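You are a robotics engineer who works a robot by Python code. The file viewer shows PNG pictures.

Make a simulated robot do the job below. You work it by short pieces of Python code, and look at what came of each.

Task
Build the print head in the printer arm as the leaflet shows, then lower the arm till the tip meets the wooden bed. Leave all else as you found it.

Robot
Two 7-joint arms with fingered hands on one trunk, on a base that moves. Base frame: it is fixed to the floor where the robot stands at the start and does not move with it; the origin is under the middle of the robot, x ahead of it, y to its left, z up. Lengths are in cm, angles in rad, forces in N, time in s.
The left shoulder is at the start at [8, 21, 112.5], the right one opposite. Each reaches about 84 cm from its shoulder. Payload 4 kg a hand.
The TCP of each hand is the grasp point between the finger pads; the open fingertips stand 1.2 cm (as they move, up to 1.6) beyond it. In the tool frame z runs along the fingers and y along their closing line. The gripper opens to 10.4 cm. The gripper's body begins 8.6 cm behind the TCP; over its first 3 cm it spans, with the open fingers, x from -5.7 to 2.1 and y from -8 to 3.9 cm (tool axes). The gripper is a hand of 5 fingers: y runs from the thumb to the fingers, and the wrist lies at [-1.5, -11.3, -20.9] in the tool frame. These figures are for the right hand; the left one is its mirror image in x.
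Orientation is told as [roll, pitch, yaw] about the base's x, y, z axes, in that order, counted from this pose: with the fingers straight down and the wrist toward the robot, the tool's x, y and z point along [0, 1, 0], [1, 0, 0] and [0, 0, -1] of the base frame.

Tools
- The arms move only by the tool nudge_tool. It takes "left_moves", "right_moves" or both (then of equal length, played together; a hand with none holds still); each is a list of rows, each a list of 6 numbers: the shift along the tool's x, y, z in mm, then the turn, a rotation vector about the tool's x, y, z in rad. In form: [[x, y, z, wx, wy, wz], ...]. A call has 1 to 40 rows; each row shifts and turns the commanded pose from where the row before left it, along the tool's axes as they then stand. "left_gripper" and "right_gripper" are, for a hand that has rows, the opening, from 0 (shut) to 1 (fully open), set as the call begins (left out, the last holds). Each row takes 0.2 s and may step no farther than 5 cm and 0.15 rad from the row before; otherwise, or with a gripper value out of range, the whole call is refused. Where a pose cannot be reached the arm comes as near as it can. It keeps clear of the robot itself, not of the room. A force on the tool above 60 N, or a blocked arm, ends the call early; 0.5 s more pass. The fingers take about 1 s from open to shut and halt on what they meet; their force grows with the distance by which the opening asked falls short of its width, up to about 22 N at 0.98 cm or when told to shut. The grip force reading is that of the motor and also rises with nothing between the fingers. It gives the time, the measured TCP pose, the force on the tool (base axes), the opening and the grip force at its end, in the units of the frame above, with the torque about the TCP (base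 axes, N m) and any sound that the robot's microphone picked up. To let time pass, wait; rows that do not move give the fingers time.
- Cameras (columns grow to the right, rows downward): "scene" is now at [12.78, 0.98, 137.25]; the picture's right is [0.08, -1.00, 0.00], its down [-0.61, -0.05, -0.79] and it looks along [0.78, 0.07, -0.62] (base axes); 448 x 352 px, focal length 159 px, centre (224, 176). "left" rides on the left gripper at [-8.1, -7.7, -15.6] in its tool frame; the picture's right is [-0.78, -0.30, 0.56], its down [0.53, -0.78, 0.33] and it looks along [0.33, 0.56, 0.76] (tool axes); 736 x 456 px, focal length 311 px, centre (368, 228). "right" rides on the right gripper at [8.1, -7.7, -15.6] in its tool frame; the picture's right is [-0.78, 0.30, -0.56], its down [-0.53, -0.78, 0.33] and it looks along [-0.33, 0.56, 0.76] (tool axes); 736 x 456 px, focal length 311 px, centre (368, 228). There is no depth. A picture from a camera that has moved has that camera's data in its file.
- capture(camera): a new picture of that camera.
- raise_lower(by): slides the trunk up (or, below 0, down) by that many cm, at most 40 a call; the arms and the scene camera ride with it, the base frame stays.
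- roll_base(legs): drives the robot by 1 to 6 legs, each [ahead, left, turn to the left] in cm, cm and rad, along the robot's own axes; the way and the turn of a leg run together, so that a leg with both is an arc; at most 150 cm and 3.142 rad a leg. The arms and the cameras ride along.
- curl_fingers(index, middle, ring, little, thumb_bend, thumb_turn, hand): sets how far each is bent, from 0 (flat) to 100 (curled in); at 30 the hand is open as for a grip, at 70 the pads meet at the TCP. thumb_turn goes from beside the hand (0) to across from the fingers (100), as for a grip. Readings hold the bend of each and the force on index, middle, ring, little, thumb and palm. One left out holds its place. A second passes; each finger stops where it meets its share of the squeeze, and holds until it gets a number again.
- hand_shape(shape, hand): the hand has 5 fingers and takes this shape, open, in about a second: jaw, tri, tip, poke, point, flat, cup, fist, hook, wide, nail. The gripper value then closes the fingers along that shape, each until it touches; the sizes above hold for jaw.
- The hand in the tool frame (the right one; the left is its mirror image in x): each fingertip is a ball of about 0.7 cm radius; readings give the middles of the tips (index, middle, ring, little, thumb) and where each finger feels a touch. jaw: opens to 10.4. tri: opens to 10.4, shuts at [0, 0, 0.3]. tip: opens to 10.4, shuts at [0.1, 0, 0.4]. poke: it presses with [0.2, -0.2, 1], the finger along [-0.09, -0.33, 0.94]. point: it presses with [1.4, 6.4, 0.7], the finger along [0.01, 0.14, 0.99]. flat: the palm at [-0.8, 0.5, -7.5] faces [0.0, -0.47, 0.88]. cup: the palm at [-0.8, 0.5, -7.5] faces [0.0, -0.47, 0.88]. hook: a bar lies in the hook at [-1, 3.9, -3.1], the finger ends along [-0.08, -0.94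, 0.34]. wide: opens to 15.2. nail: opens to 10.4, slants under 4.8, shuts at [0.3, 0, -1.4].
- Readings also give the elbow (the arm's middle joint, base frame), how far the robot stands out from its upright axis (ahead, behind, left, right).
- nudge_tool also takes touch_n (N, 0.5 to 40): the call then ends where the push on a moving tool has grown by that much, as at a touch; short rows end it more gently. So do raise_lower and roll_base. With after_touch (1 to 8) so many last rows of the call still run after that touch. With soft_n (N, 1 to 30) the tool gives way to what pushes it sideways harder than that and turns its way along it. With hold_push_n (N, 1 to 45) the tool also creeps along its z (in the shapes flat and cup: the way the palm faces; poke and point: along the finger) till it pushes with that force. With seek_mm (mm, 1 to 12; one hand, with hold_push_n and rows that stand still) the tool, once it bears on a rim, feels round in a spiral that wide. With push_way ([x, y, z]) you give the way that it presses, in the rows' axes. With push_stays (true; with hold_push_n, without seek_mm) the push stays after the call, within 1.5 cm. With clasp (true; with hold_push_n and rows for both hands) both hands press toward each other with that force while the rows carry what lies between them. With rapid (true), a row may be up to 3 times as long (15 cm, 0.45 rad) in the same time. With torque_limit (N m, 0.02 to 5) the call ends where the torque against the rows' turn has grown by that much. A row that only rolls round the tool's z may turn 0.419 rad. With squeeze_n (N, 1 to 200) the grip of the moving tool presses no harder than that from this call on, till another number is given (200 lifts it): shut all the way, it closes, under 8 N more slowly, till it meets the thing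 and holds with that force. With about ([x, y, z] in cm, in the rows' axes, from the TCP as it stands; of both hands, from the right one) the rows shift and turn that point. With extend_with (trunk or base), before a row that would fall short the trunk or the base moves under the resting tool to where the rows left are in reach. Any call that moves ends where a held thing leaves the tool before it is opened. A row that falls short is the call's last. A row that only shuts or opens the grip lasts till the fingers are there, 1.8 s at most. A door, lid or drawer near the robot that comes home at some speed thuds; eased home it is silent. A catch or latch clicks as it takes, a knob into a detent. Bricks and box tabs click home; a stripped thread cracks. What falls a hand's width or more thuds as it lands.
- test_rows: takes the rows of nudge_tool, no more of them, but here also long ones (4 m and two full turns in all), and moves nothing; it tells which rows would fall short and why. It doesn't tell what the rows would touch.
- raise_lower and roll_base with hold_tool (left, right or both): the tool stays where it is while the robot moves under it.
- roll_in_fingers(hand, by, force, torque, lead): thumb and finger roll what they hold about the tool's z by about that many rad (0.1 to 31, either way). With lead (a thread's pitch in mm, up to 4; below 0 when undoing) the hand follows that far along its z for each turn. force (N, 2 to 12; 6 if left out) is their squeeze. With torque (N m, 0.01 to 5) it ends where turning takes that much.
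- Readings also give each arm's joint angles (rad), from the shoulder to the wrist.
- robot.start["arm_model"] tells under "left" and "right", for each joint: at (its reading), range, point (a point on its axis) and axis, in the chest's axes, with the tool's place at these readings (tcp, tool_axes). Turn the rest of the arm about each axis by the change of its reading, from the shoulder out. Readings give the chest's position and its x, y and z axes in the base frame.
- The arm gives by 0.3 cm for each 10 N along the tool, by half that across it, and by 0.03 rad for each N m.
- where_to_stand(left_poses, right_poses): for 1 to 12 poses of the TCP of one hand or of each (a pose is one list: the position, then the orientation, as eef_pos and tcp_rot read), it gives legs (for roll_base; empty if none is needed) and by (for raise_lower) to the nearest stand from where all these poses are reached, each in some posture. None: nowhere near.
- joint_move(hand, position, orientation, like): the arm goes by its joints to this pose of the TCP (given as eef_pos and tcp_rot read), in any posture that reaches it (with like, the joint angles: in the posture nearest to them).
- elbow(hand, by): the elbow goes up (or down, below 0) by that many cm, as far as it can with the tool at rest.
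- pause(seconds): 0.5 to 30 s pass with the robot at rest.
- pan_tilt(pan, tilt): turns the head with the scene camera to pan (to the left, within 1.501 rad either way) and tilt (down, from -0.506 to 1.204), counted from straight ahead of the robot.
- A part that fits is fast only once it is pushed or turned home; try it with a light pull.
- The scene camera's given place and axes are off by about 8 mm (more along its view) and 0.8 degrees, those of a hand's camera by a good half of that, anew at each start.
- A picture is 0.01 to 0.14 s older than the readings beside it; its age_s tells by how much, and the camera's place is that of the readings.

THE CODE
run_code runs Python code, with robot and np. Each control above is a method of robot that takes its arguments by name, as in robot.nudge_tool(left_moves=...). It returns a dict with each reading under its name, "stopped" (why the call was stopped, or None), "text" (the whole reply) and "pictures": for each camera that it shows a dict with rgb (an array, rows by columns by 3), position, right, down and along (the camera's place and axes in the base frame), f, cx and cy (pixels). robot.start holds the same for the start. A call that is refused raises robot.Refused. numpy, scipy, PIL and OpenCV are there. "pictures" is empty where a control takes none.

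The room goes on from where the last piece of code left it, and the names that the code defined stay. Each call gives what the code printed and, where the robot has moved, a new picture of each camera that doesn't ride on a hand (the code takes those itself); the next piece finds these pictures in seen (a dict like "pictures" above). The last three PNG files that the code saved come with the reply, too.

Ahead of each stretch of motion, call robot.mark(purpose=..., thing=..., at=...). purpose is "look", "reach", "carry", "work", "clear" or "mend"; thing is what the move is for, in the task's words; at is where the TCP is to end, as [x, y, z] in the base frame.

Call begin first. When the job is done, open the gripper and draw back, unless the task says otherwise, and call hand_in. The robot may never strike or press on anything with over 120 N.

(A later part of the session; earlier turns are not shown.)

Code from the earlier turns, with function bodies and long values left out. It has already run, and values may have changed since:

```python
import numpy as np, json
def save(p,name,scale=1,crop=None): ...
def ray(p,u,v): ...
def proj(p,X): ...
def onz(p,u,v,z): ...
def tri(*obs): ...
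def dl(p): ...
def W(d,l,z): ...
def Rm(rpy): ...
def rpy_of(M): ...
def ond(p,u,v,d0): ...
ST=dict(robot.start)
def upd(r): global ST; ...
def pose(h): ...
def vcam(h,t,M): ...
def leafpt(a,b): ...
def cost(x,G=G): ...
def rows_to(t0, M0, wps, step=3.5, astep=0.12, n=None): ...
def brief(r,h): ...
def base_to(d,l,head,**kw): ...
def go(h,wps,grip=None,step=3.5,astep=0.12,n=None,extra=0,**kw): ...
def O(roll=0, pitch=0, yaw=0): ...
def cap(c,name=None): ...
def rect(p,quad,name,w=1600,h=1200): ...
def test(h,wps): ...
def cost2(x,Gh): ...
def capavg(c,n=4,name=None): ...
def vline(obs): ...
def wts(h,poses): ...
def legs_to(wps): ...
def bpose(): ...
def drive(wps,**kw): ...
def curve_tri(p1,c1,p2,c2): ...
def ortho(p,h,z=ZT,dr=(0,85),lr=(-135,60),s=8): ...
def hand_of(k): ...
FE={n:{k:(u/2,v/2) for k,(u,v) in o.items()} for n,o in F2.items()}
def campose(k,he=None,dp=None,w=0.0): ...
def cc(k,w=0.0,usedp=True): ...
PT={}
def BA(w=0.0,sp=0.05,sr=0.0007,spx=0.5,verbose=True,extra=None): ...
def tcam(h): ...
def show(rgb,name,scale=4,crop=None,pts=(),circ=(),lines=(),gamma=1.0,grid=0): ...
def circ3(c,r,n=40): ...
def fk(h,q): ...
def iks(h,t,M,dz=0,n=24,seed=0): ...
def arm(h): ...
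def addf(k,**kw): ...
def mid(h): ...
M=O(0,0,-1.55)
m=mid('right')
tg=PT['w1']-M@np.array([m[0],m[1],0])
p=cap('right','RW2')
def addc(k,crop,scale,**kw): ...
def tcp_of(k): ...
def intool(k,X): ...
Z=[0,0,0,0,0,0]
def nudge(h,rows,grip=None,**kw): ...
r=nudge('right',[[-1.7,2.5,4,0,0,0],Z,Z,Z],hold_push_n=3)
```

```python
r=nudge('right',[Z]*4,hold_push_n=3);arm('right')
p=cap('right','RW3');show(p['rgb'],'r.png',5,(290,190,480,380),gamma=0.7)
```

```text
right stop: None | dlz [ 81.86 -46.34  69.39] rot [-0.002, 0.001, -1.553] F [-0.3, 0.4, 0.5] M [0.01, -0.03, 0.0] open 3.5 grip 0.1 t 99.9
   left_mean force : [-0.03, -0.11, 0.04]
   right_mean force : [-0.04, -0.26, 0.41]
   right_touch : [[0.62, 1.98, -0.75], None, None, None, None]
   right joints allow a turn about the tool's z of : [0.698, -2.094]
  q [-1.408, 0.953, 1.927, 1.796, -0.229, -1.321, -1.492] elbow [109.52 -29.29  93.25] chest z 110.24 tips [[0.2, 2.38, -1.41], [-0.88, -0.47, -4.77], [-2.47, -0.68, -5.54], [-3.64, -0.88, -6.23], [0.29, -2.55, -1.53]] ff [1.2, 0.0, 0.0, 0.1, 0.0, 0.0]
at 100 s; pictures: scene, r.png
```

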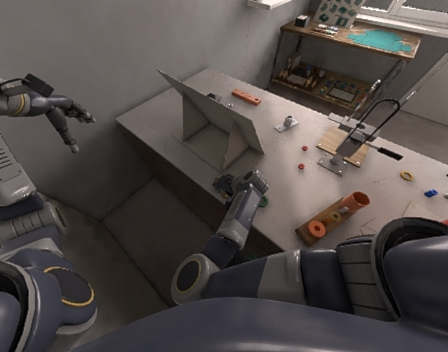

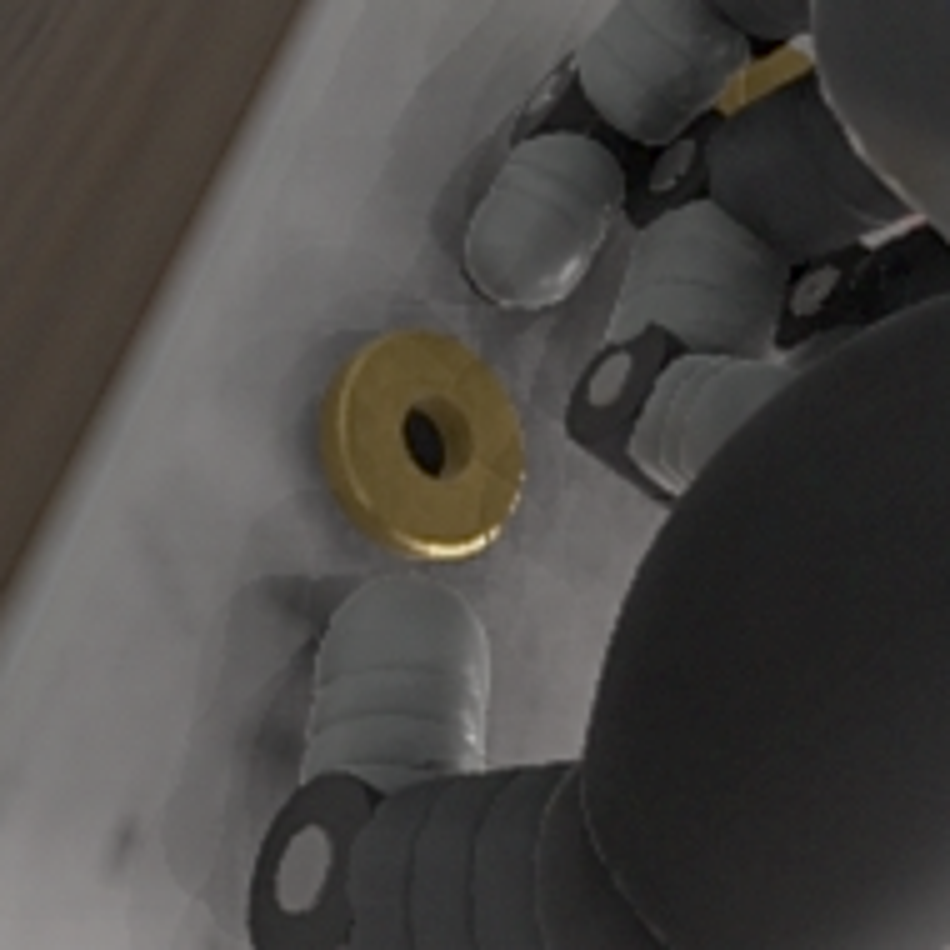

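```python
ZT=70.12
addc('RW3',(290,190),5,w1=(439,436))
robot.mark(purpose='carry',thing='brass washer',at=list(W(41.5,-35,70)))
r=nudge('right',[Z]*3,grip=0,squeeze_n=5,hold_push_n=3);arm('right')
p=cap('right');show(p['rgb'],'a.png',5,(290,190,480,380),gamma=0.7)
r=nudge('right',[[0,0,-8,0,0,0]]*4);arm('right')
p=cap('right','RW4');show(p['rgb'],'r.png',5,(290,190,480,380),gamma=0.7)
```

```text
right stop: None | dlz [ 81.82 -46.4   69.36] rot [-0.002, 0.001, -1.553] F [-0.8, 0.1, 3.9] M [0.0, -0.02, 0.04] open 1.79 grip 4.8 t 101.8
   left_mean force : [0.05, -0.24, 0.45]
   right_mean force : [-0.83, 0.11, 3.36]
   right_touch : [[0.47, 1.09, -0.97], None, None, None, [0.51, -1.3, -0.99]]
   right joints allow a turn about the tool's z of : [0.698, -2.094]
  q [-1.408, 0.953, 1.927, 1.798, -0.229, -1.323, -1.492] elbow [109.52 -29.29  93.25] chest z 110.24 tips [[0.31, 1.59, -1.4], [-0.86, -0.36, -5.48], [-2.45, -0.72, -6.12], [-3.57, -0.8, -6.78], [0.3, -1.83, -1.5]] ff [6.5, 0.0, 0.0, 0.0, 6.5, 0.0]
right stop: None | dlz [ 81.78 -46.4   72.47] rot [-0.002, 0.001, -1.553] F [-0.4, -0.1, -0.4] M [0.0, 0.01, 0.0] open 1.73 grip 4.9 t 103.0
   right_touch : [[0.42, 1.11, -0.84], None, None, None, [0.65, -1.26, -0.83]]
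   right joints allow a turn about the tool's z of : [0.698, -1.92]
  q [-1.407, 0.99, 1.859, 1.869, -0.29, -1.395, -1.454] elbow [110.07 -29.78  94.44] chest z 110.23 tips [[0.27, 1.57, -1.32], [-0.91, -0.31, -5.74], [-2.51, -0.48, -6.41], [-3.79, -0.59, -6.95], [0.3, -1.83, -1.5]] ff [4.8, 0.0, 0.0, 0.0, 4.6, 0.1]
at 103 s; pictures: scene, a.png, r.png
```

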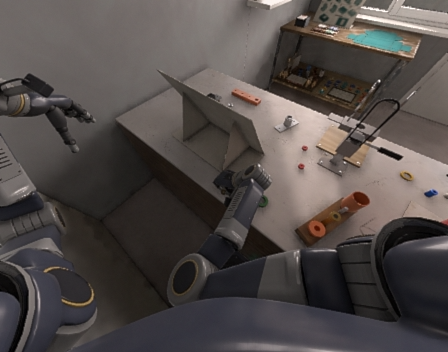

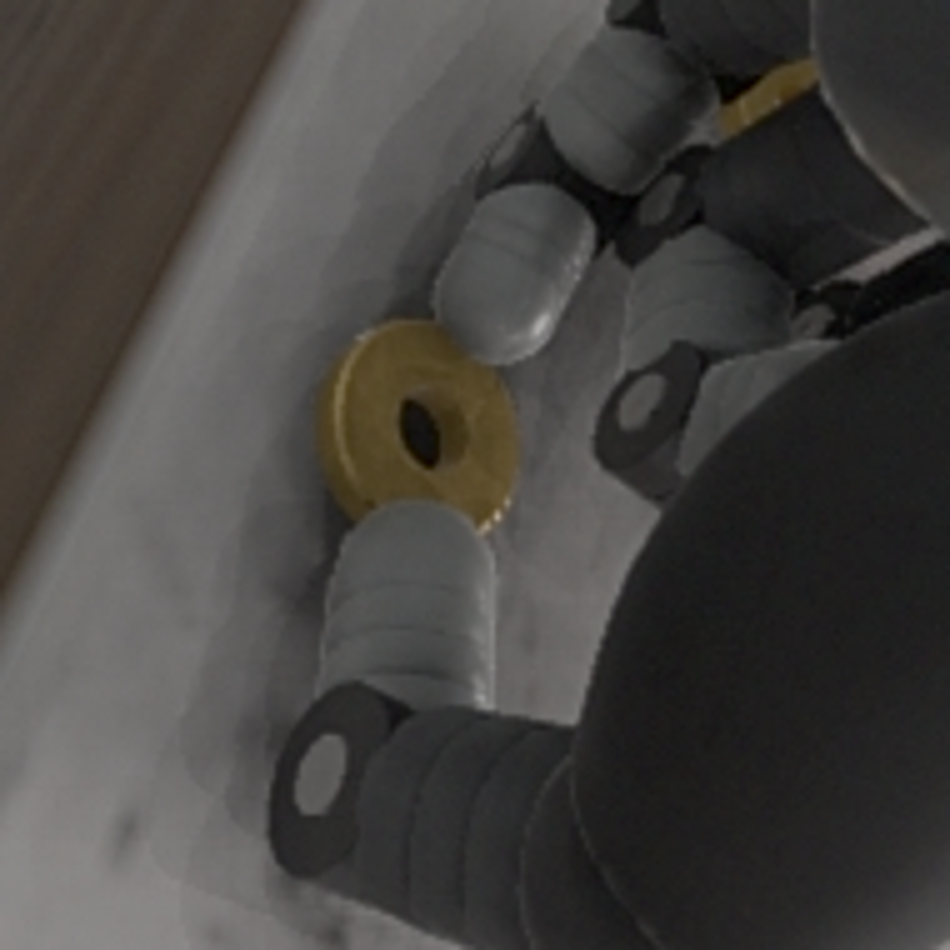

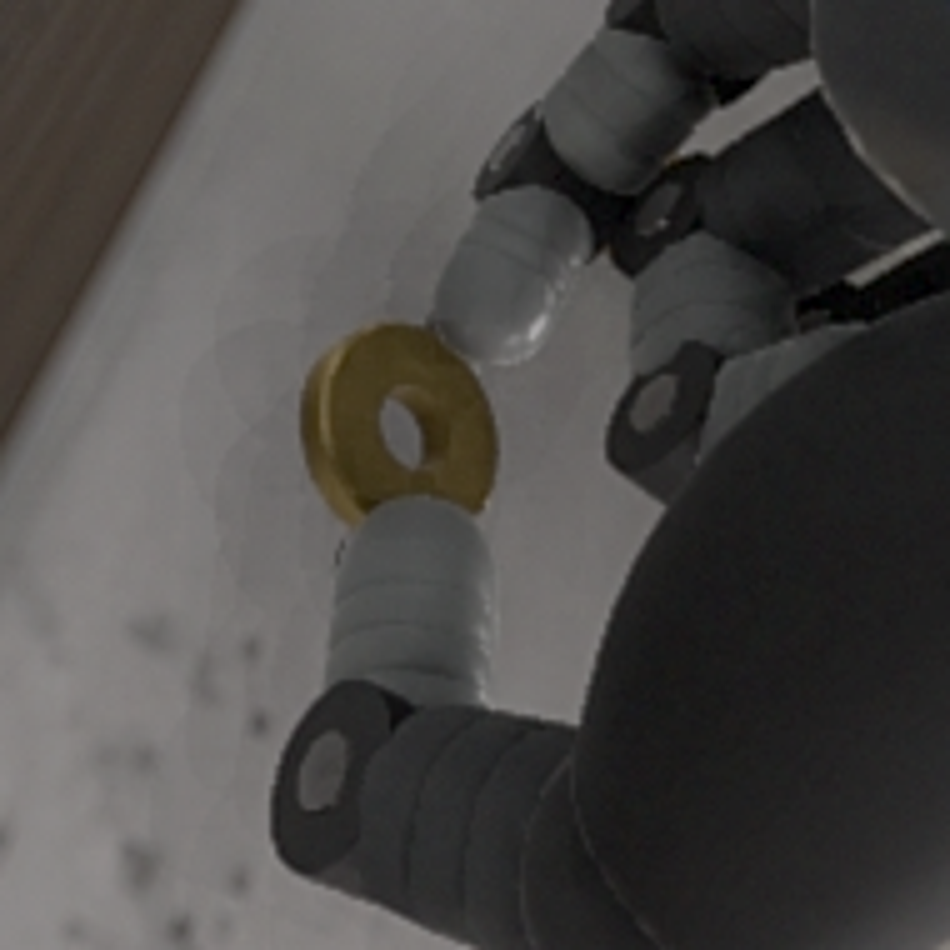

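```python
wp=[(W(77,-38,72.6),O(0,0,-1.75)),(W(62,-35,72.6),O(0,0,-2.25)),(W(48,-35,72.2),O(0,0,-2.5)),(W(41.5,-35,71.2),O(0,0,-2.5))]
r=test('right',wp)
if 'every row' in r['text']:
    r=go('right',wp,step=2.5,astep=0.1);arm('right')
    p=cap('right','RW5');save(p,'r.png',2)
```

```text
every row is in reach
right fingertips at the last pose, as now bent (base frame): [[95.7, -3.0, 72.3], [95.7, -0.8, 76.7], [94.4, 0.2, 77.4], [93.5, 1.0, 77.9], [97.5, -0.2, 72.5]]
right stop: None | dlz [ 41.46 -35.36  71.06] rot [0.005, 0.004, -2.491] F [0.5, -0.2, 0.0] M [0.02, 0.03, 0.02] open 1.77 grip 4.8 t 107.6
   right_touch : [[0.42, 1.1, -0.86], None, None, None, [0.75, -1.32, -0.82]]
   right joints allow a turn about the tool's z of : [1.745, -1.047]
  q [-0.124, 1.107, 1.501, 1.021, -0.593, -0.977, -0.997] elbow [ 78.98 -32.82  96.77] chest z 110.21 tips [[0.34, 1.52, -1.34], [-0.91, -0.31, -5.74], [-2.51, -0.48, -6.41], [-3.79, -0.59, -6.95], [0.3, -1.83, -1.5]] ff [4.7, 0.0, 0.0, 0.1, 4.5, 0.0]
at 108 s; pictures: scene, r.png
```

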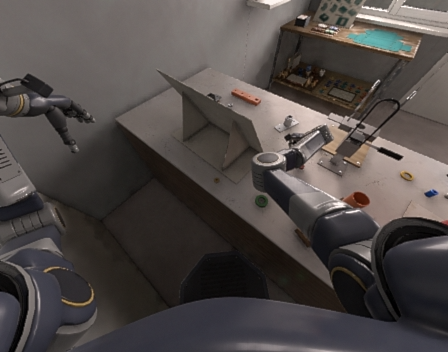

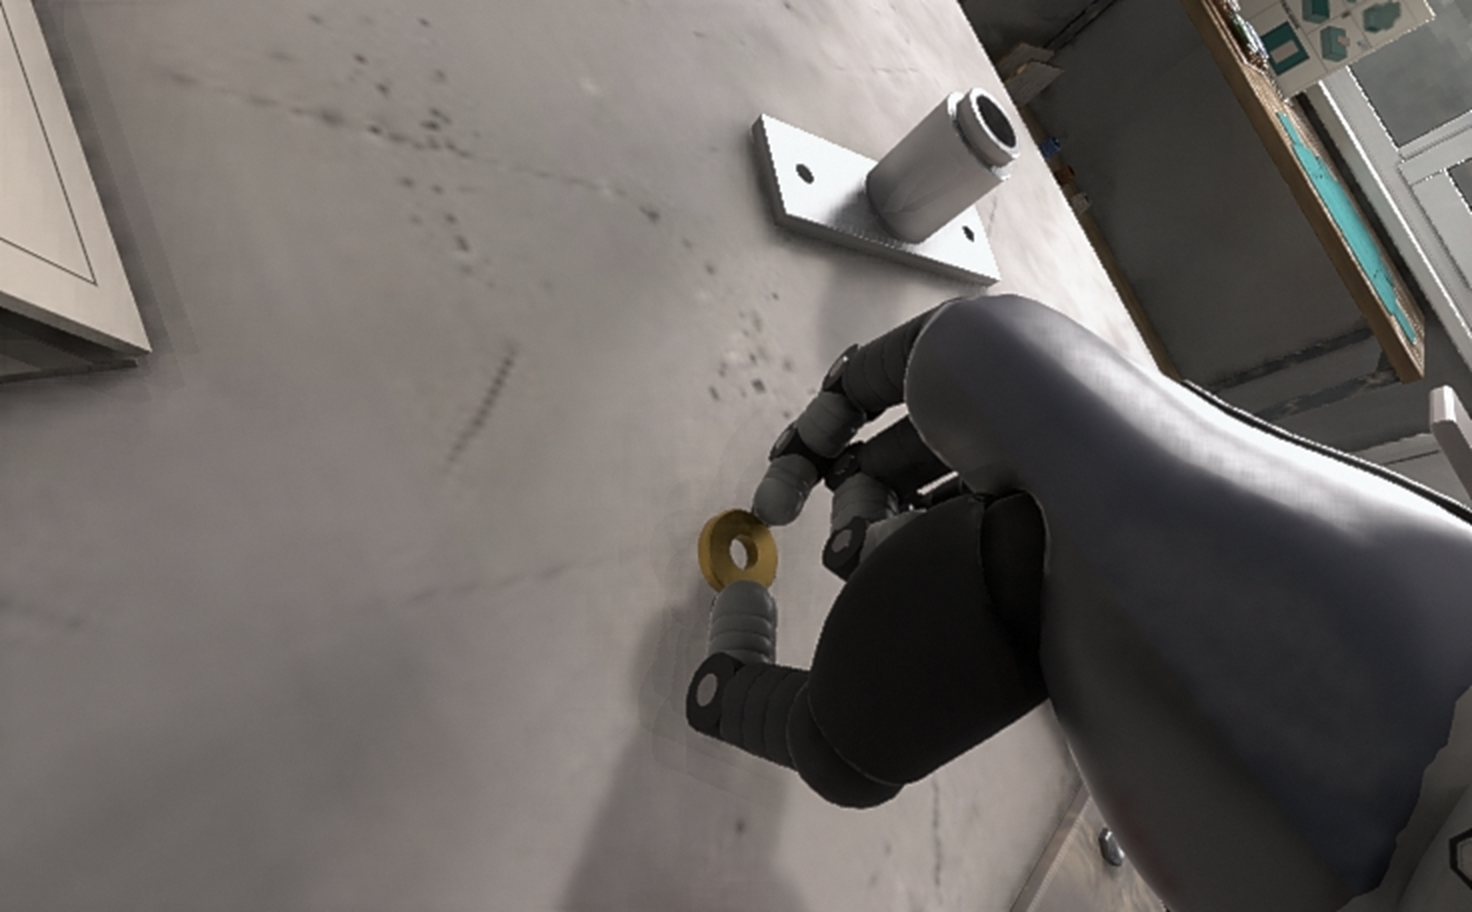

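```python
addf('RW5',bhF=(804,174),bhN=(968,234),btop=(995,119),lBL=(152,351))
r=nudge('right',[[0,0,5,0,0,0]]*3+[[0,0,1.5,0,0,0]]*2,touch_n=2);arm('right')
robot.mark(purpose='reach',thing='second brass washer',at=list(W(78.4,-53.7,70)))
r=nudge('right',[Z,Z],grip=0.33)
wp=[(W(43,-35,73.5),O(0,0,-2.5)),(W(62,-35,74),O(0,0,-2.2)),(W(78,-39,74),O(0,0,-1.7)),(W(79,-50,73.5),O(0,0,-1.45)),(W(78.3,-53.6,71.2),O(0,0,-1.45))]
r=go('right',wp,step=3.5,astep=0.12);arm('right')
p=cap('right','RW6');save(p,'r.png',2)
```

```text
right stop: stopped in row 5 (right hand): the force on the tool changed by as much as was asked; the commanded pose now lies on the row's line, as far along as the tool got | dlz [ 41.29 -35.17  69.5 ] rot [0.005, 0.004, -2.491] F [-0.1, 0.3, 0.1] M [0.02, 0.0, -0.02] open 1.72 grip 5.0 t 109.1
   right_touch : [[0.43, 1.06, -0.81], None, None, None, [0.57, -1.35, -0.74]]
   right joints allow a turn about the tool's z of : [1.571, -1.047]
   stopped in row 5 (right hand) : the force on the tool changed by as much as was asked; the commanded pose now lies on the row's line, as far along as the tool got
  q [-0.11, 1.08, 1.503, 0.991, -0.571, -0.949, -1.004] elbow [ 78.74 -32.26  95.81] chest z 110.2 tips [[0.34, 1.52, -1.34], [-0.91, -0.31, -5.74], [-2.51, -0.48, -6.41], [-3.79, -0.59, -6.95], [0.22, -1.77, -1.4]] ff [5.1, 0.1, 0.0, 0.0, 5.2, 0.1]
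right stop: None | dlz [ 41.5  -35.29  69.47] rot [0.005, 0.004, -2.491] F [1.0, 0.0, -0.4] M [0.02, 0.02, -0.01] open 3.48 grip 0.1 t 110.8
   left_mean force : [0.03, 0.1, 0.1]
   right_mean force : [-0.1, -0.11, 0.33]
   right joints allow a turn about the tool's z of : [1.571, -1.047]
right stop: None | dlz [ 78.11 -53.81  71.08] rot [-0.006, 0.001, -1.455] F [-0.2, -0.2, -0.9] M [0.0, -0.01, 0.01] open 3.48 grip 0.0 t 115.2
   right joints allow a turn about the tool's z of : [1.047, -2.443]
  q [-1.134, 0.983, 1.639, 1.506, -0.344, -1.34, -1.429] elbow [104.04 -33.37  93.8 ] chest z 110.3 tips [[0.26, 2.42, -1.38], [-0.91, -0.39, -4.74], [-2.43, -0.68, -5.7], [-3.58, -0.78, -6.26], [0.19, -2.45, -1.45]] ff [0.0, 0.1, 0.1, 0.1, 0.1, 0.0]
at 115 s; pictures: scene, r.png
```

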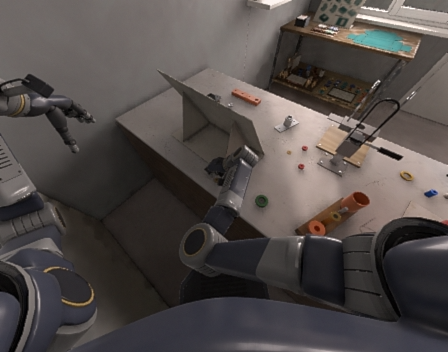

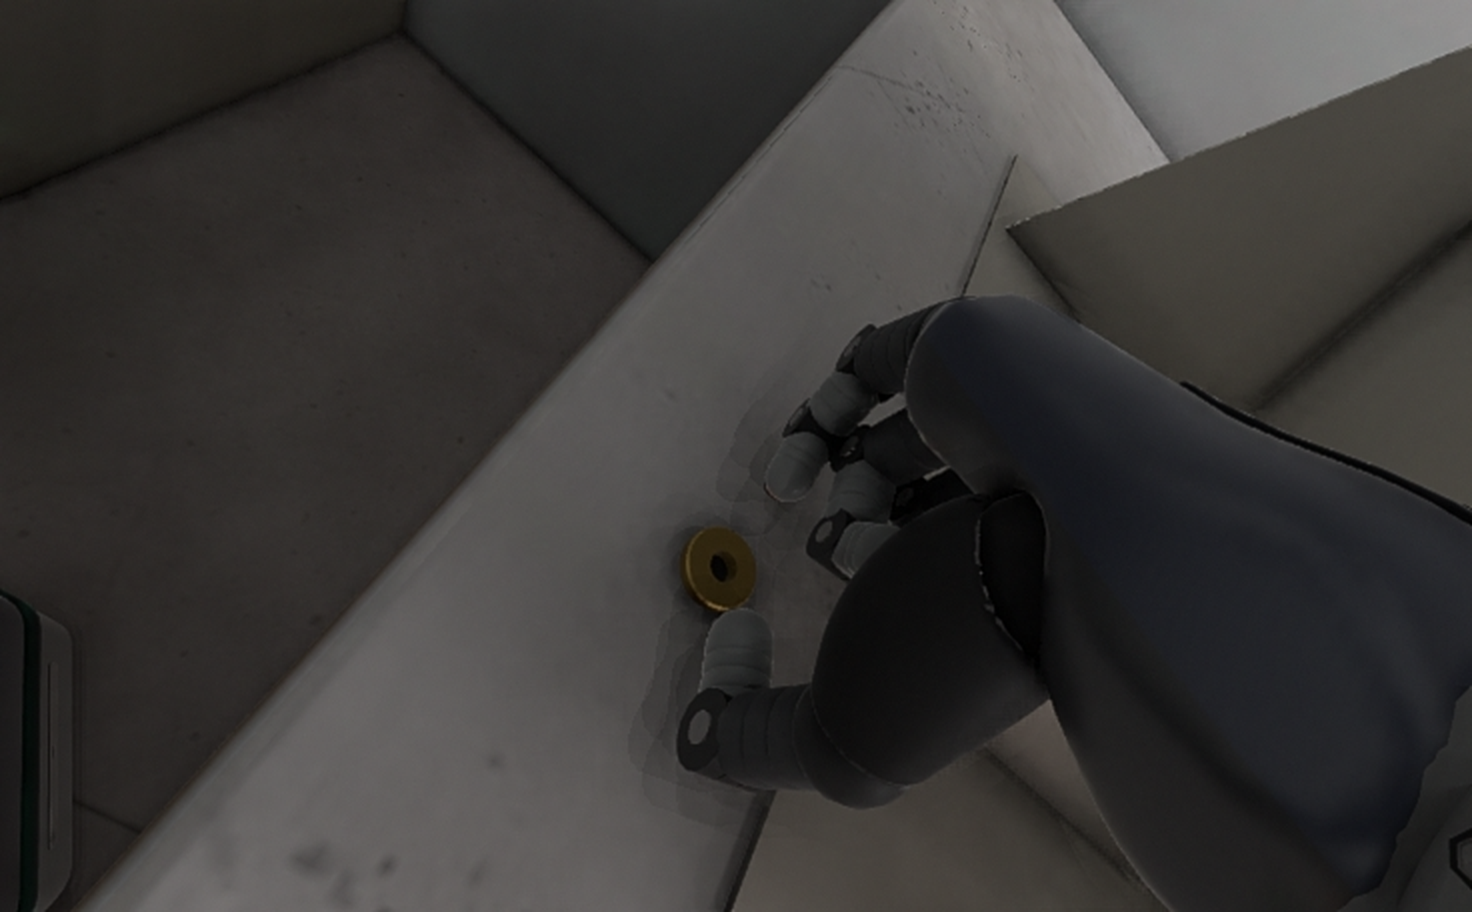

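```python
addf('RW6',w2=(723,566))
def ex(he,P): return np.array([(P['w1'][2]-70.52)/0.06,(P['w2'][2]-P['w1'][2])/0.02,(P['red1'][2]-P['red2'][2])/0.02])
BA(0.3,extra=ex);print(dl(PT['w1']),dl(PT['w2']))
print('w1 in RW3',intool('RW3',PT['w1']),'w2',intool('RW6',PT['w2']),mid('right'))
def ontool(h,u,v,z):
    return onz(tcam(h),u,v,z)
print('held',ontool('right',290+413/5,190+428/5,-1.1),ontool('right',290+433/5,190+428/5,-1.15))
c=tcam('right');tips=np.array(ST['right_fingertips']);uv=proj(c,tips);z=(tips-c['position'])@c['along']
p=cc('RW6',0.3)
show(p['rgb'],'r.png',6,(310,200,450,350),gamma=0.6,pts=uv,circ=[(*q,0.7*311/zz) for q,zz in zip(uv,z)],lines=[proj(p,circ3(PT['w2'],1.2)),proj(p,circ3(PT['w2']-[0,0,0.4],1.2)),proj(p,circ3(PT['w2'],0.42))])
```

```text
cost 101.9 rms 0.352 n 165
L [0.4202, -0.0345, 0.5581, -0.004, 0.0057, 0.0043] [0.0994, 0.0913, 0.0889, 0.001, 0.001, 0.001]
R [-0.2425, 0.5031, 1.3182, 0.0032, 0.0005, -0.0039] [0.0544, 0.0585, 0.0731, 0.0008, 0.0008, 0.0008]
outliers [('btop', 'R', [2.3, -1.5]), ('lTL', 'RK2', [-1.1, -1.9])]
[ 82.21 -46.26  70.55] [ 78.42 -53.73  70.55]
w1 in RW3 [ 0.34 -0.1  -1.24] w2 [ 0.28 -0.02  0.47] [ 0.23 -0.02 -1.42]
held [ 0.58 -0.1  -1.1 ] [ 0.38  0.   -1.15]
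at 115 s; pictures: r.png
```

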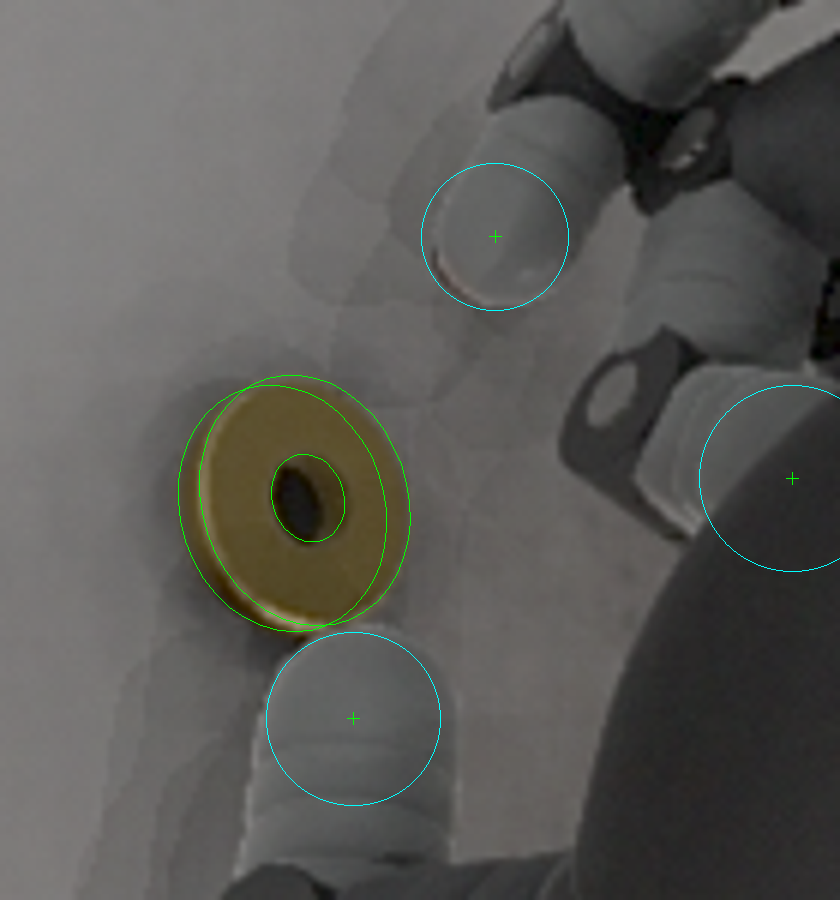

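```python
r=nudge('right',[[0.8,0,8,0,0,0],[0,0,5,0,0,0]]+[Z]*4,hold_push_n=3);arm('right')
if abs(dl(ST['right_eef_pos'])[2]-69.4)<0.25:
    robot.mark(purpose='carry',thing='second brass washer',at=list(W(40,-40,70)))
    r=nudge('right',[Z]*3,grip=0,squeeze_n=5,hold_push_n=3);arm('right')
    r=nudge('right',[[0,0,-8,0,0,0]]*4);arm('right')
p=cap('right','RW7');show(p['rgb'],'r.png',5,(290,190,480,380),gamma=0.7)
```

```text
right stop: None | dlz [ 78.23 -53.81  69.32] rot [-0.006, -0.004, -1.454] F [-0.2, -0.9, 3.4] M [-0.08, -0.03, 0.02] open 3.48 grip 0.1 t 116.7
   left_mean force : [-0.16, 0.17, 0.21]
   right_mean force : [0.05, -0.17, 1.38]
   right_touch : [[0.65, 1.95, -0.74], None, None, None, None]
   right joints allow a turn about the tool's z of : [1.047, -2.094]
  q [-1.136, 0.949, 1.658, 1.471, -0.305, -1.302, -1.44] elbow [103.97 -32.74  93.1 ] chest z 110.3 tips [[0.26, 2.42, -1.38], [-0.91, -0.39, -4.74], [-2.43, -0.68, -5.7], [-3.58, -0.78, -6.26], [0.19, -2.45, -1.45]] ff [3.3, 0.1, 0.0, 0.1, 0.0, 0.0]
right stop: None | dlz [ 78.13 -53.67  69.24] rot [-0.006, -0.002, -1.454] F [-0.4, 1.0, 2.9] M [0.0, -0.02, 0.03] open 2.01 grip 4.9 t 118.0
   left_mean force : [-0.03, 0.03, 0.24]
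   right_mean force : [0.14, -0.68, 3.39]
   right_touch : [[0.16, 1.16, -0.93], None, None, None, [0.23, -1.28, -1.15]]
   right joints allow a turn about the tool's z of : [1.047, -2.094]
  q [-1.136, 0.949, 1.658, 1.471, -0.307, -1.304, -1.44] elbow [103.97 -32.74  93.1 ] chest z 110.29 tips [[0.27, 1.62, -1.33], [-0.91, -0.36, -5.04], [-2.41, -0.73, -5.81], [-3.56, -0.78, -6.54], [0.23, -1.85, -1.44]] ff [6.2, 0.1, 0.0, 0.1, 5.5, 0.0]
right stop: None | dlz [ 78.24 -53.68  72.31] rot [-0.007, 0.0, -1.454] F [1.3, 0.2, 0.4] M [0.02, -0.02, 0.0] open 1.76 grip 5.1 t 119.2
   right_touch : [[0.05, 1.1, -0.83], None, None, None, [0.45, -1.25, -0.76]]
   right joints allow a turn about the tool's z of : [1.047, -2.443]
  q [-1.143, 0.986, 1.609, 1.538, -0.351, -1.375, -1.405] elbow [104.32 -33.01  93.88] chest z 110.3 tips [[0.27, 1.62, -1.33], [-0.85, -0.37, -5.64], [-2.47, -0.6, -6.42], [-3.76, -0.6, -6.85], [0.4, -1.78, -1.46]] ff [4.6, 0.0, 0.0, 0.0, 4.7, 0.0]
at 119 s; pictures: scene, r.png
```

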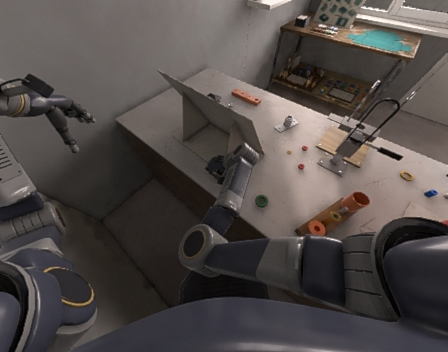

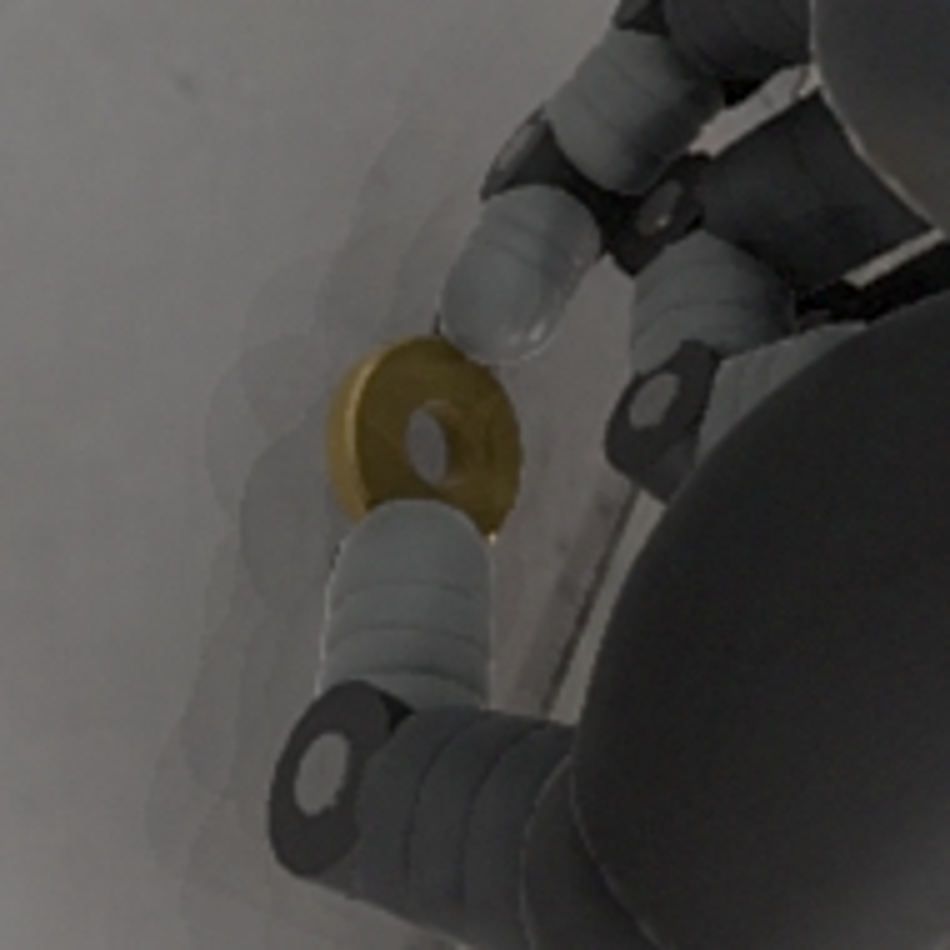

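```python
wp=[(W(79,-49,72.6),O(0,0,-1.5)),(W(77.5,-39,72.8),O(0,0,-1.75)),(W(62,-35,72.6),O(0,0,-2.25)),(W(47,-36,72.4),O(0,0,-2.45)),(W(38,-40,71.0),O(0,0,-2.45))]
r=test('right',wp)
if 'every row' in r['text']:
    r=go('right',wp,step=3,astep=0.1);arm('right')
    p=cap('right','RW8');save(p,'r.png',2)
    if ST['right_finger_force']>3:
        r=nudge('right',[[0,0,5,0,0,0]]*2+[[0,0,2,0,0,0]]*4,touch_n=2);arm('right')
        r=nudge('right',[Z,Z],grip=0.33)
```

```text
every row is in reach
right fingertips at the last pose, as now bent (base frame): [[94.2, -8.9, 72.3], [94.1, -6.7, 76.6], [92.8, -5.6, 77.3], [91.8, -5.0, 77.8], [95.8, -5.9, 72.5]]
right stop: None | dlz [ 38.15 -39.96  71.05] rot [0.002, 0.0, -2.447] F [0.4, 0.3, -0.8] M [0.06, 0.01, 0.01] open 1.76 grip 5.8 t 124.3
   right_touch : [[0.14, 1.11, -0.76], None, None, None, [0.23, -1.35, -0.86]]
   right joints allow a turn about the tool's z of : [1.222, -0.524]
  q [0.01, 1.147, 1.388, 0.696, -0.681, -0.867, -0.838] elbow [ 75.58 -30.76  97.6 ] chest z 110.26 tips [[0.21, 1.63, -1.33], [-0.85, -0.37, -5.64], [-2.51, -0.48, -6.32], [-3.76, -0.6, -6.85], [0.18, -1.77, -1.53]] ff [5.5, 0.1, 0.0, 0.0, 5.6, 0.1]
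right stop: stopped in row 6 (right hand): the force on the tool changed by as much as was asked; the commanded pose now lies on the row's line, as far along as the tool got | dlz [ 38.11 -40.2   69.55] rot [0.002, 0.0, -2.447] F [-0.5, 0.5, 0.3] M [-0.02, -0.03, -0.02] open 1.74 grip 5.1 t 126.0
   right_touch : [[0.06, 1.09, -0.71], None, None, None, [0.28, -1.33, -0.81]]
   right joints allow a turn about the tool's z of : [1.222, -0.524]
   stopped in row 6 (right hand) : the force on the tool changed by as much as was asked; the commanded pose now lies on the row's line, as far along as the tool got
  q [0.037, 1.127, 1.379, 0.637, -0.677, -0.826, -0.824] elbow [ 75.23 -30.14  97.13] chest z 110.26 tips [[0.21, 1.63, -1.33], [-0.85, -0.37, -5.64], [-2.51, -0.48, -6.32], [-3.76, -0.6, -6.85], [0.18, -1.77, -1.53]] ff [4.9, 0.0, 0.0, 0.0, 5.1, 0.1]
right stop: None | dlz [ 38.1  -40.19  69.53] rot [0.002, 0.0, -2.447] F [0.6, 0.3, 0.0] M [-0.04, -0.02, -0.03] open 3.35 grip 0.0 t 127.5
   left_mean force : [0.05, 0.05, -0.26]
   right_mean force : [0.04, 0.28, 0.24]
   right joints allow a turn about the tool's z of : [1.222, -0.524]
at 128 s; pictures: scene, r.png
```

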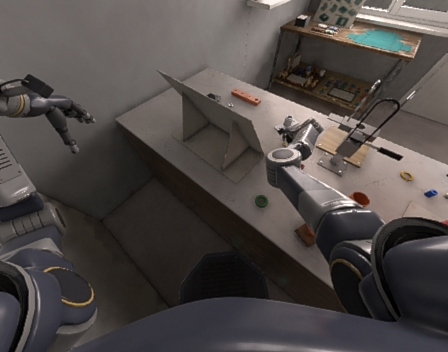

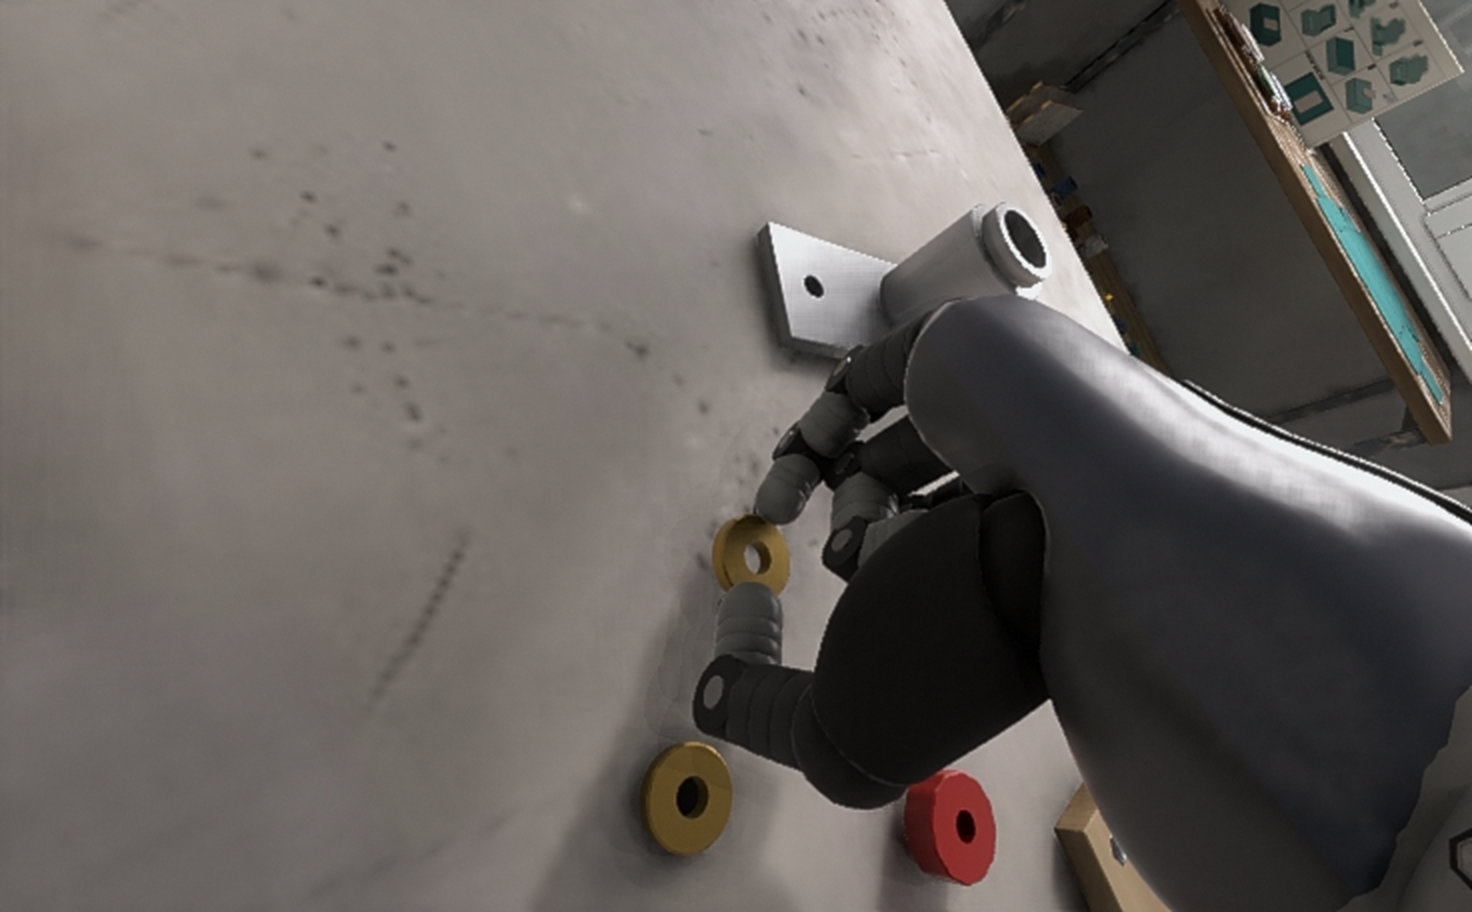

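```python
addf('RW8',bhF=(814,286),btop=(1022,238),red2=(966,826))
FE['w1b']={'RW8':(692/2,797/2)}
robot.mark(purpose='reach',thing='green ring',at=list(W(74.3,-32,71.3)))
wp=[(W(39,-39.5,73.5),O(0,0,-2.45)),(W(48,-35,75),O(0,0,-2.4)),(W(62,-33,76),O(0,0,-2.3)),(W(74.3,-32,76),O(0,0,-2.2))]
r=go('right',wp);
upd(robot.hand_shape(shape='tri',hand='right'));arm('right')
p=cap('right','RG1');save(p,'r.png',2)
```

```text
right stop: None | dlz [ 74.37 -32.05  76.34] rot [0.003, 0.001, -2.205] F [0.7, -0.3, 0.1] M [-0.01, 0.0, -0.02] open 3.39 grip 0.0 t 131.0
   right joints allow a turn about the tool's z of : [0.698, -0.698]
  q [-1.321, 0.997, 2.063, 2.26, -0.222, -1.398, -1.264] elbow [108.21 -31.74  95.02] chest z 110.27 tips [[0.73, 5.51, 0.44], [-0.91, 5.38, 0.37], [-2.53, -0.73, -5.57], [-3.62, -0.95, -6.22], [0.24, -5.78, 0.22]] ff [0.1, 0.0, 0.1, 0.0, 0.1, 0.1]
at 132 s; pictures: scene, r.png
```

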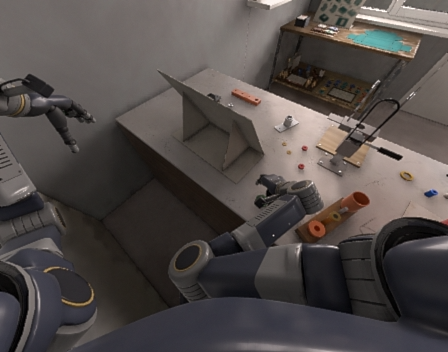

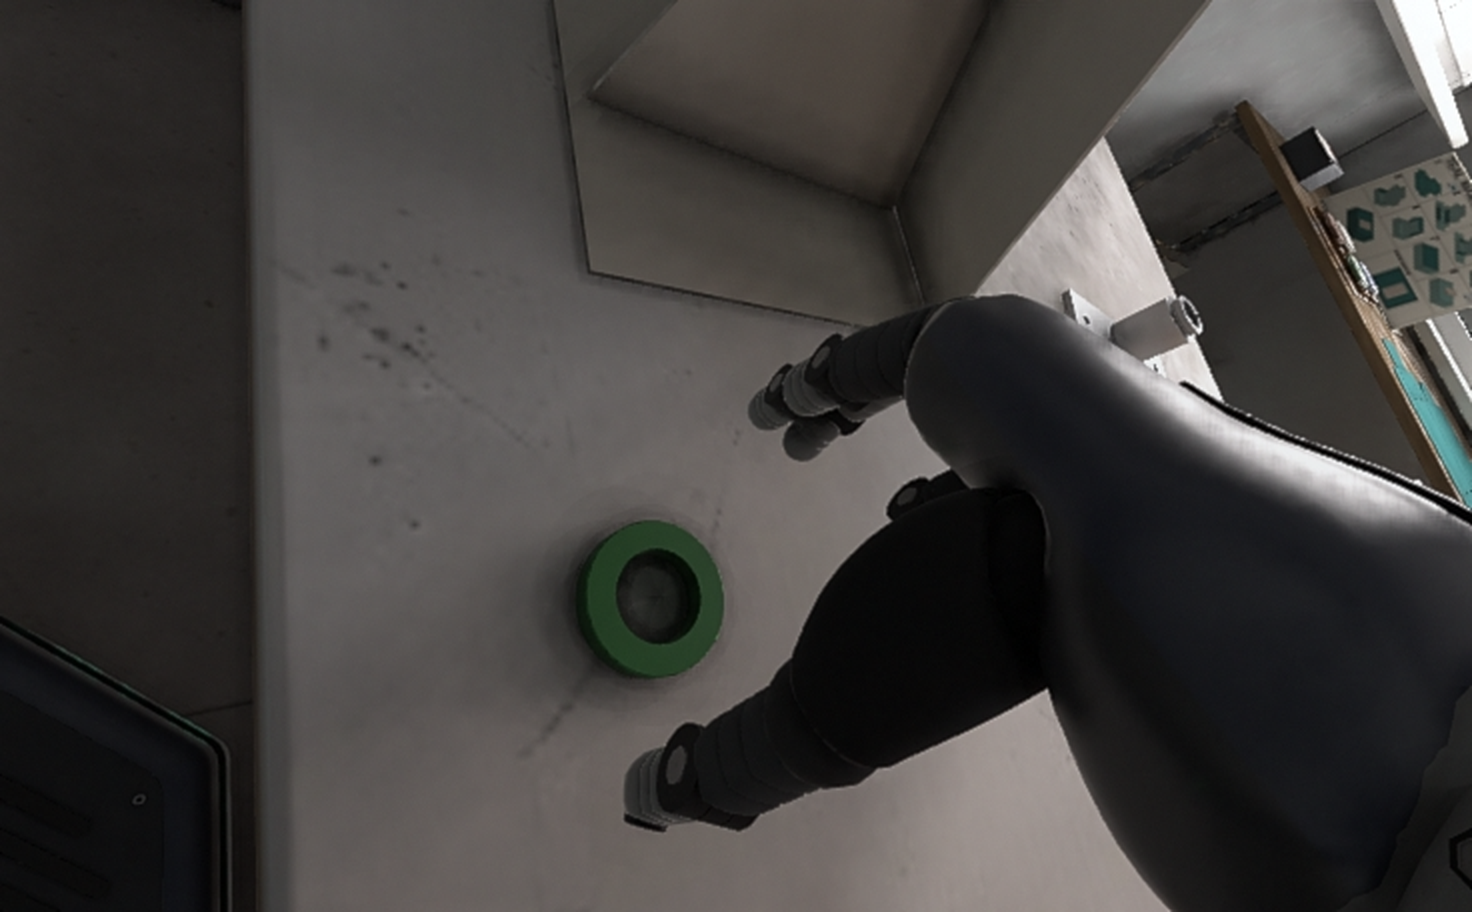

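```python
addf('RG1',green=(658,595),btop=(1189,317),bhF=(1087,320))
FE['btop'].pop('R')
BA(0.3,extra=ex);print(dl(PT['green']),intool('RG1',PT['green']))
def goto_rel(h,k,tg,M,via=None,**kw):
    # rows from the pose estimated with picture k
    t,M0=tcp_of(k)
    rows=rows_to(t,M0,(via or [])+[(tg,M)],kw.pop('step',2.5),kw.pop('astep',0.1))+[Z]*kw.pop('extra',0)
    return nudge(h,rows,**kw)
M=O(0,0,-2.2);tg=PT['green']-M@np.array([0.0,-0.05,0]);tg[2]=71.35
r=goto_rel('right','RG1',tg,M,grip=0.66,step=1.3);arm('right')
p=cap('right','RG2');show(p['rgb'],'a.png',4,(270,180,480,400),gamma=0.7)
```

```text
cost 104.7 rms 0.336 n 170
L [0.4134, -0.0773, 0.562, -0.0041, 0.0056, 0.0045] [0.0967, 0.0878, 0.0882, 0.001, 0.001, 0.001]
R [-0.2206, 0.4947, 1.344, 0.0035, 0.0003, -0.0036] [0.0525, 0.0538, 0.0694, 0.0008, 0.0007, 0.0008]
outliers [('btop', 'RG1', [0.5, -1.5]), ('lTL', 'RK2', [-1.1, -2.0])]
[ 74.31 -32.05  71.1 ] [-0.1   0.11  5.23]
right stop: None | dlz [ 74.03 -32.08  71.28] rot [-0.001, 0.0, -2.203] F [1.6, -0.8, 3.7] M [-0.14, 0.08, 0.0] open 6.76 grip 0.0 t 134.1
   right_touch : [None, [-1.21, 4.12, 1.19], None, None, None]
   right joints allow a turn about the tool's z of : [1.047, -1.047]
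  q [-1.356, 0.932, 2.217, 2.129, -0.072, -1.269, -1.318] elbow [108.19 -30.51  93.23] chest z 110.26 tips [[0.84, 4.19, 0.39], [-0.88, 4.02, 0.38], [-2.48, -0.76, -5.5], [-3.62, -0.95, -6.22], [-0.04, -4.18, 0.3]] ff [0.1, 3.5, 0.1, 0.0, 0.1, 0.0]
at 134 s; pictures: scene, a.png
```

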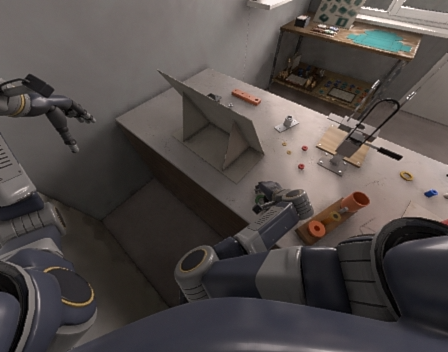

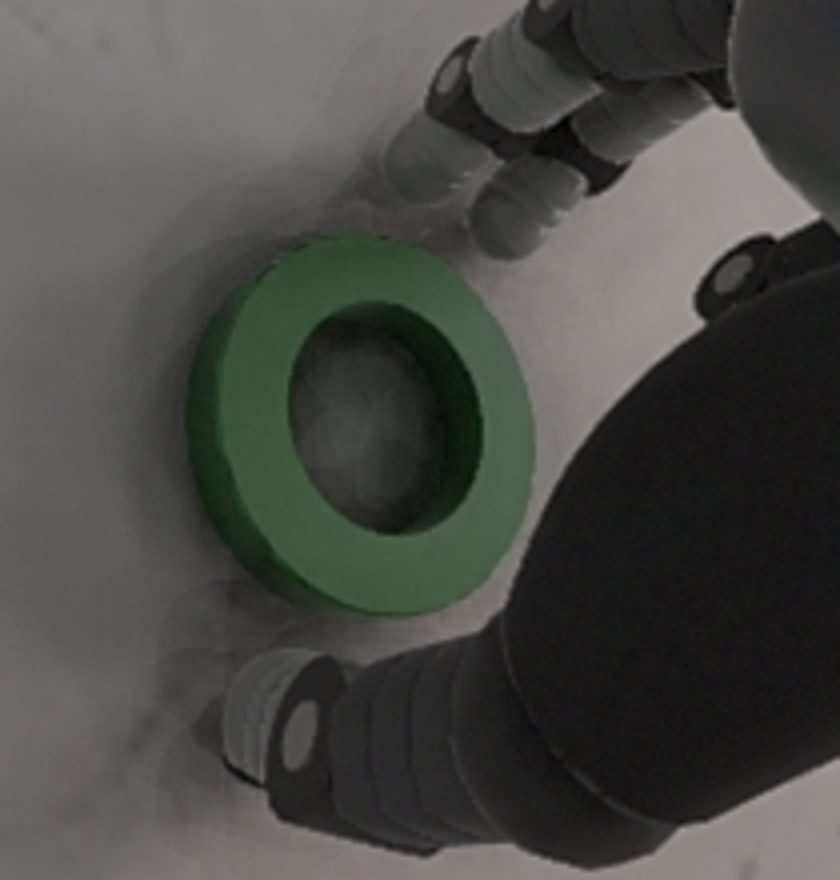

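```python
robot.mark(purpose='carry',thing='green ring',at=list(W(48,-34,71.3)))
r=nudge('right',[[0,0,-0.5,0,0,0],Z,Z],grip=0,squeeze_n=8);arm('right')
r=nudge('right',[[0,0,-8,0,0,0]]*3);arm('right')
p=cap('right','RG3');show(p['rgb'],'a.png',4,(270,180,480,400),gamma=0.7)
```

```text
right stop: None | dlz [ 74.07 -32.02  71.21] rot [-0.001, 0.0, -2.203] F [0.1, 0.1, 0.5] M [-0.03, 0.0, -0.02] open 4.57 grip 7.5 t 135.8
   left_mean force : [0.25, -0.17, -0.02]
   right_mean force : [-0.09, 0.21, 0.72]
   right_touch : [[0.68, 2.63, 0.66], [-0.78, 2.4, 0.39], None, None, [0.03, -2.72, 0.3]]
   right joints allow a turn about the tool's z of : [1.047, -1.047]
  q [-1.353, 0.942, 2.218, 2.133, -0.075, -1.267, -1.328] elbow [108.13 -30.8   93.69] chest z 110.26 tips [[0.88, 2.98, 0.36], [-0.91, 3.02, 0.41], [-2.47, -0.67, -5.85], [-3.55, -0.8, -6.61], [-0.02, -3.39, 0.31]] ff [4.4, 3.6, 0.1, 0.1, 7.1, 0.0]
right stop: None | dlz [ 74.06 -31.94  73.64] rot [-0.003, 0.001, -2.203] F [0.2, 0.8, 0.0] M [0.0, 0.02, -0.02] open 4.57 grip 7.3 t 136.9
   right_touch : [[0.62, 2.5, 0.37], [-0.75, 2.36, 0.35], None, None, [-0.06, -2.86, 0.3]]
   right joints allow a turn about the tool's z of : [0.873, -0.873]
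  q [-1.335, 0.96, 2.149, 2.192, -0.136, -1.332, -1.295] elbow [108.26 -31.32  93.99] chest z 110.26 tips [[0.89, 2.98, 0.36], [-0.88, 2.85, 0.37], [-2.49, -0.65, -6.49], [-3.65, -0.58, -7.05], [-0.02, -3.39, 0.31]] ff [3.9, 4.3, 0.0, 0.1, 8.2, 0.0]
at 137 s; pictures: scene, a.png
```

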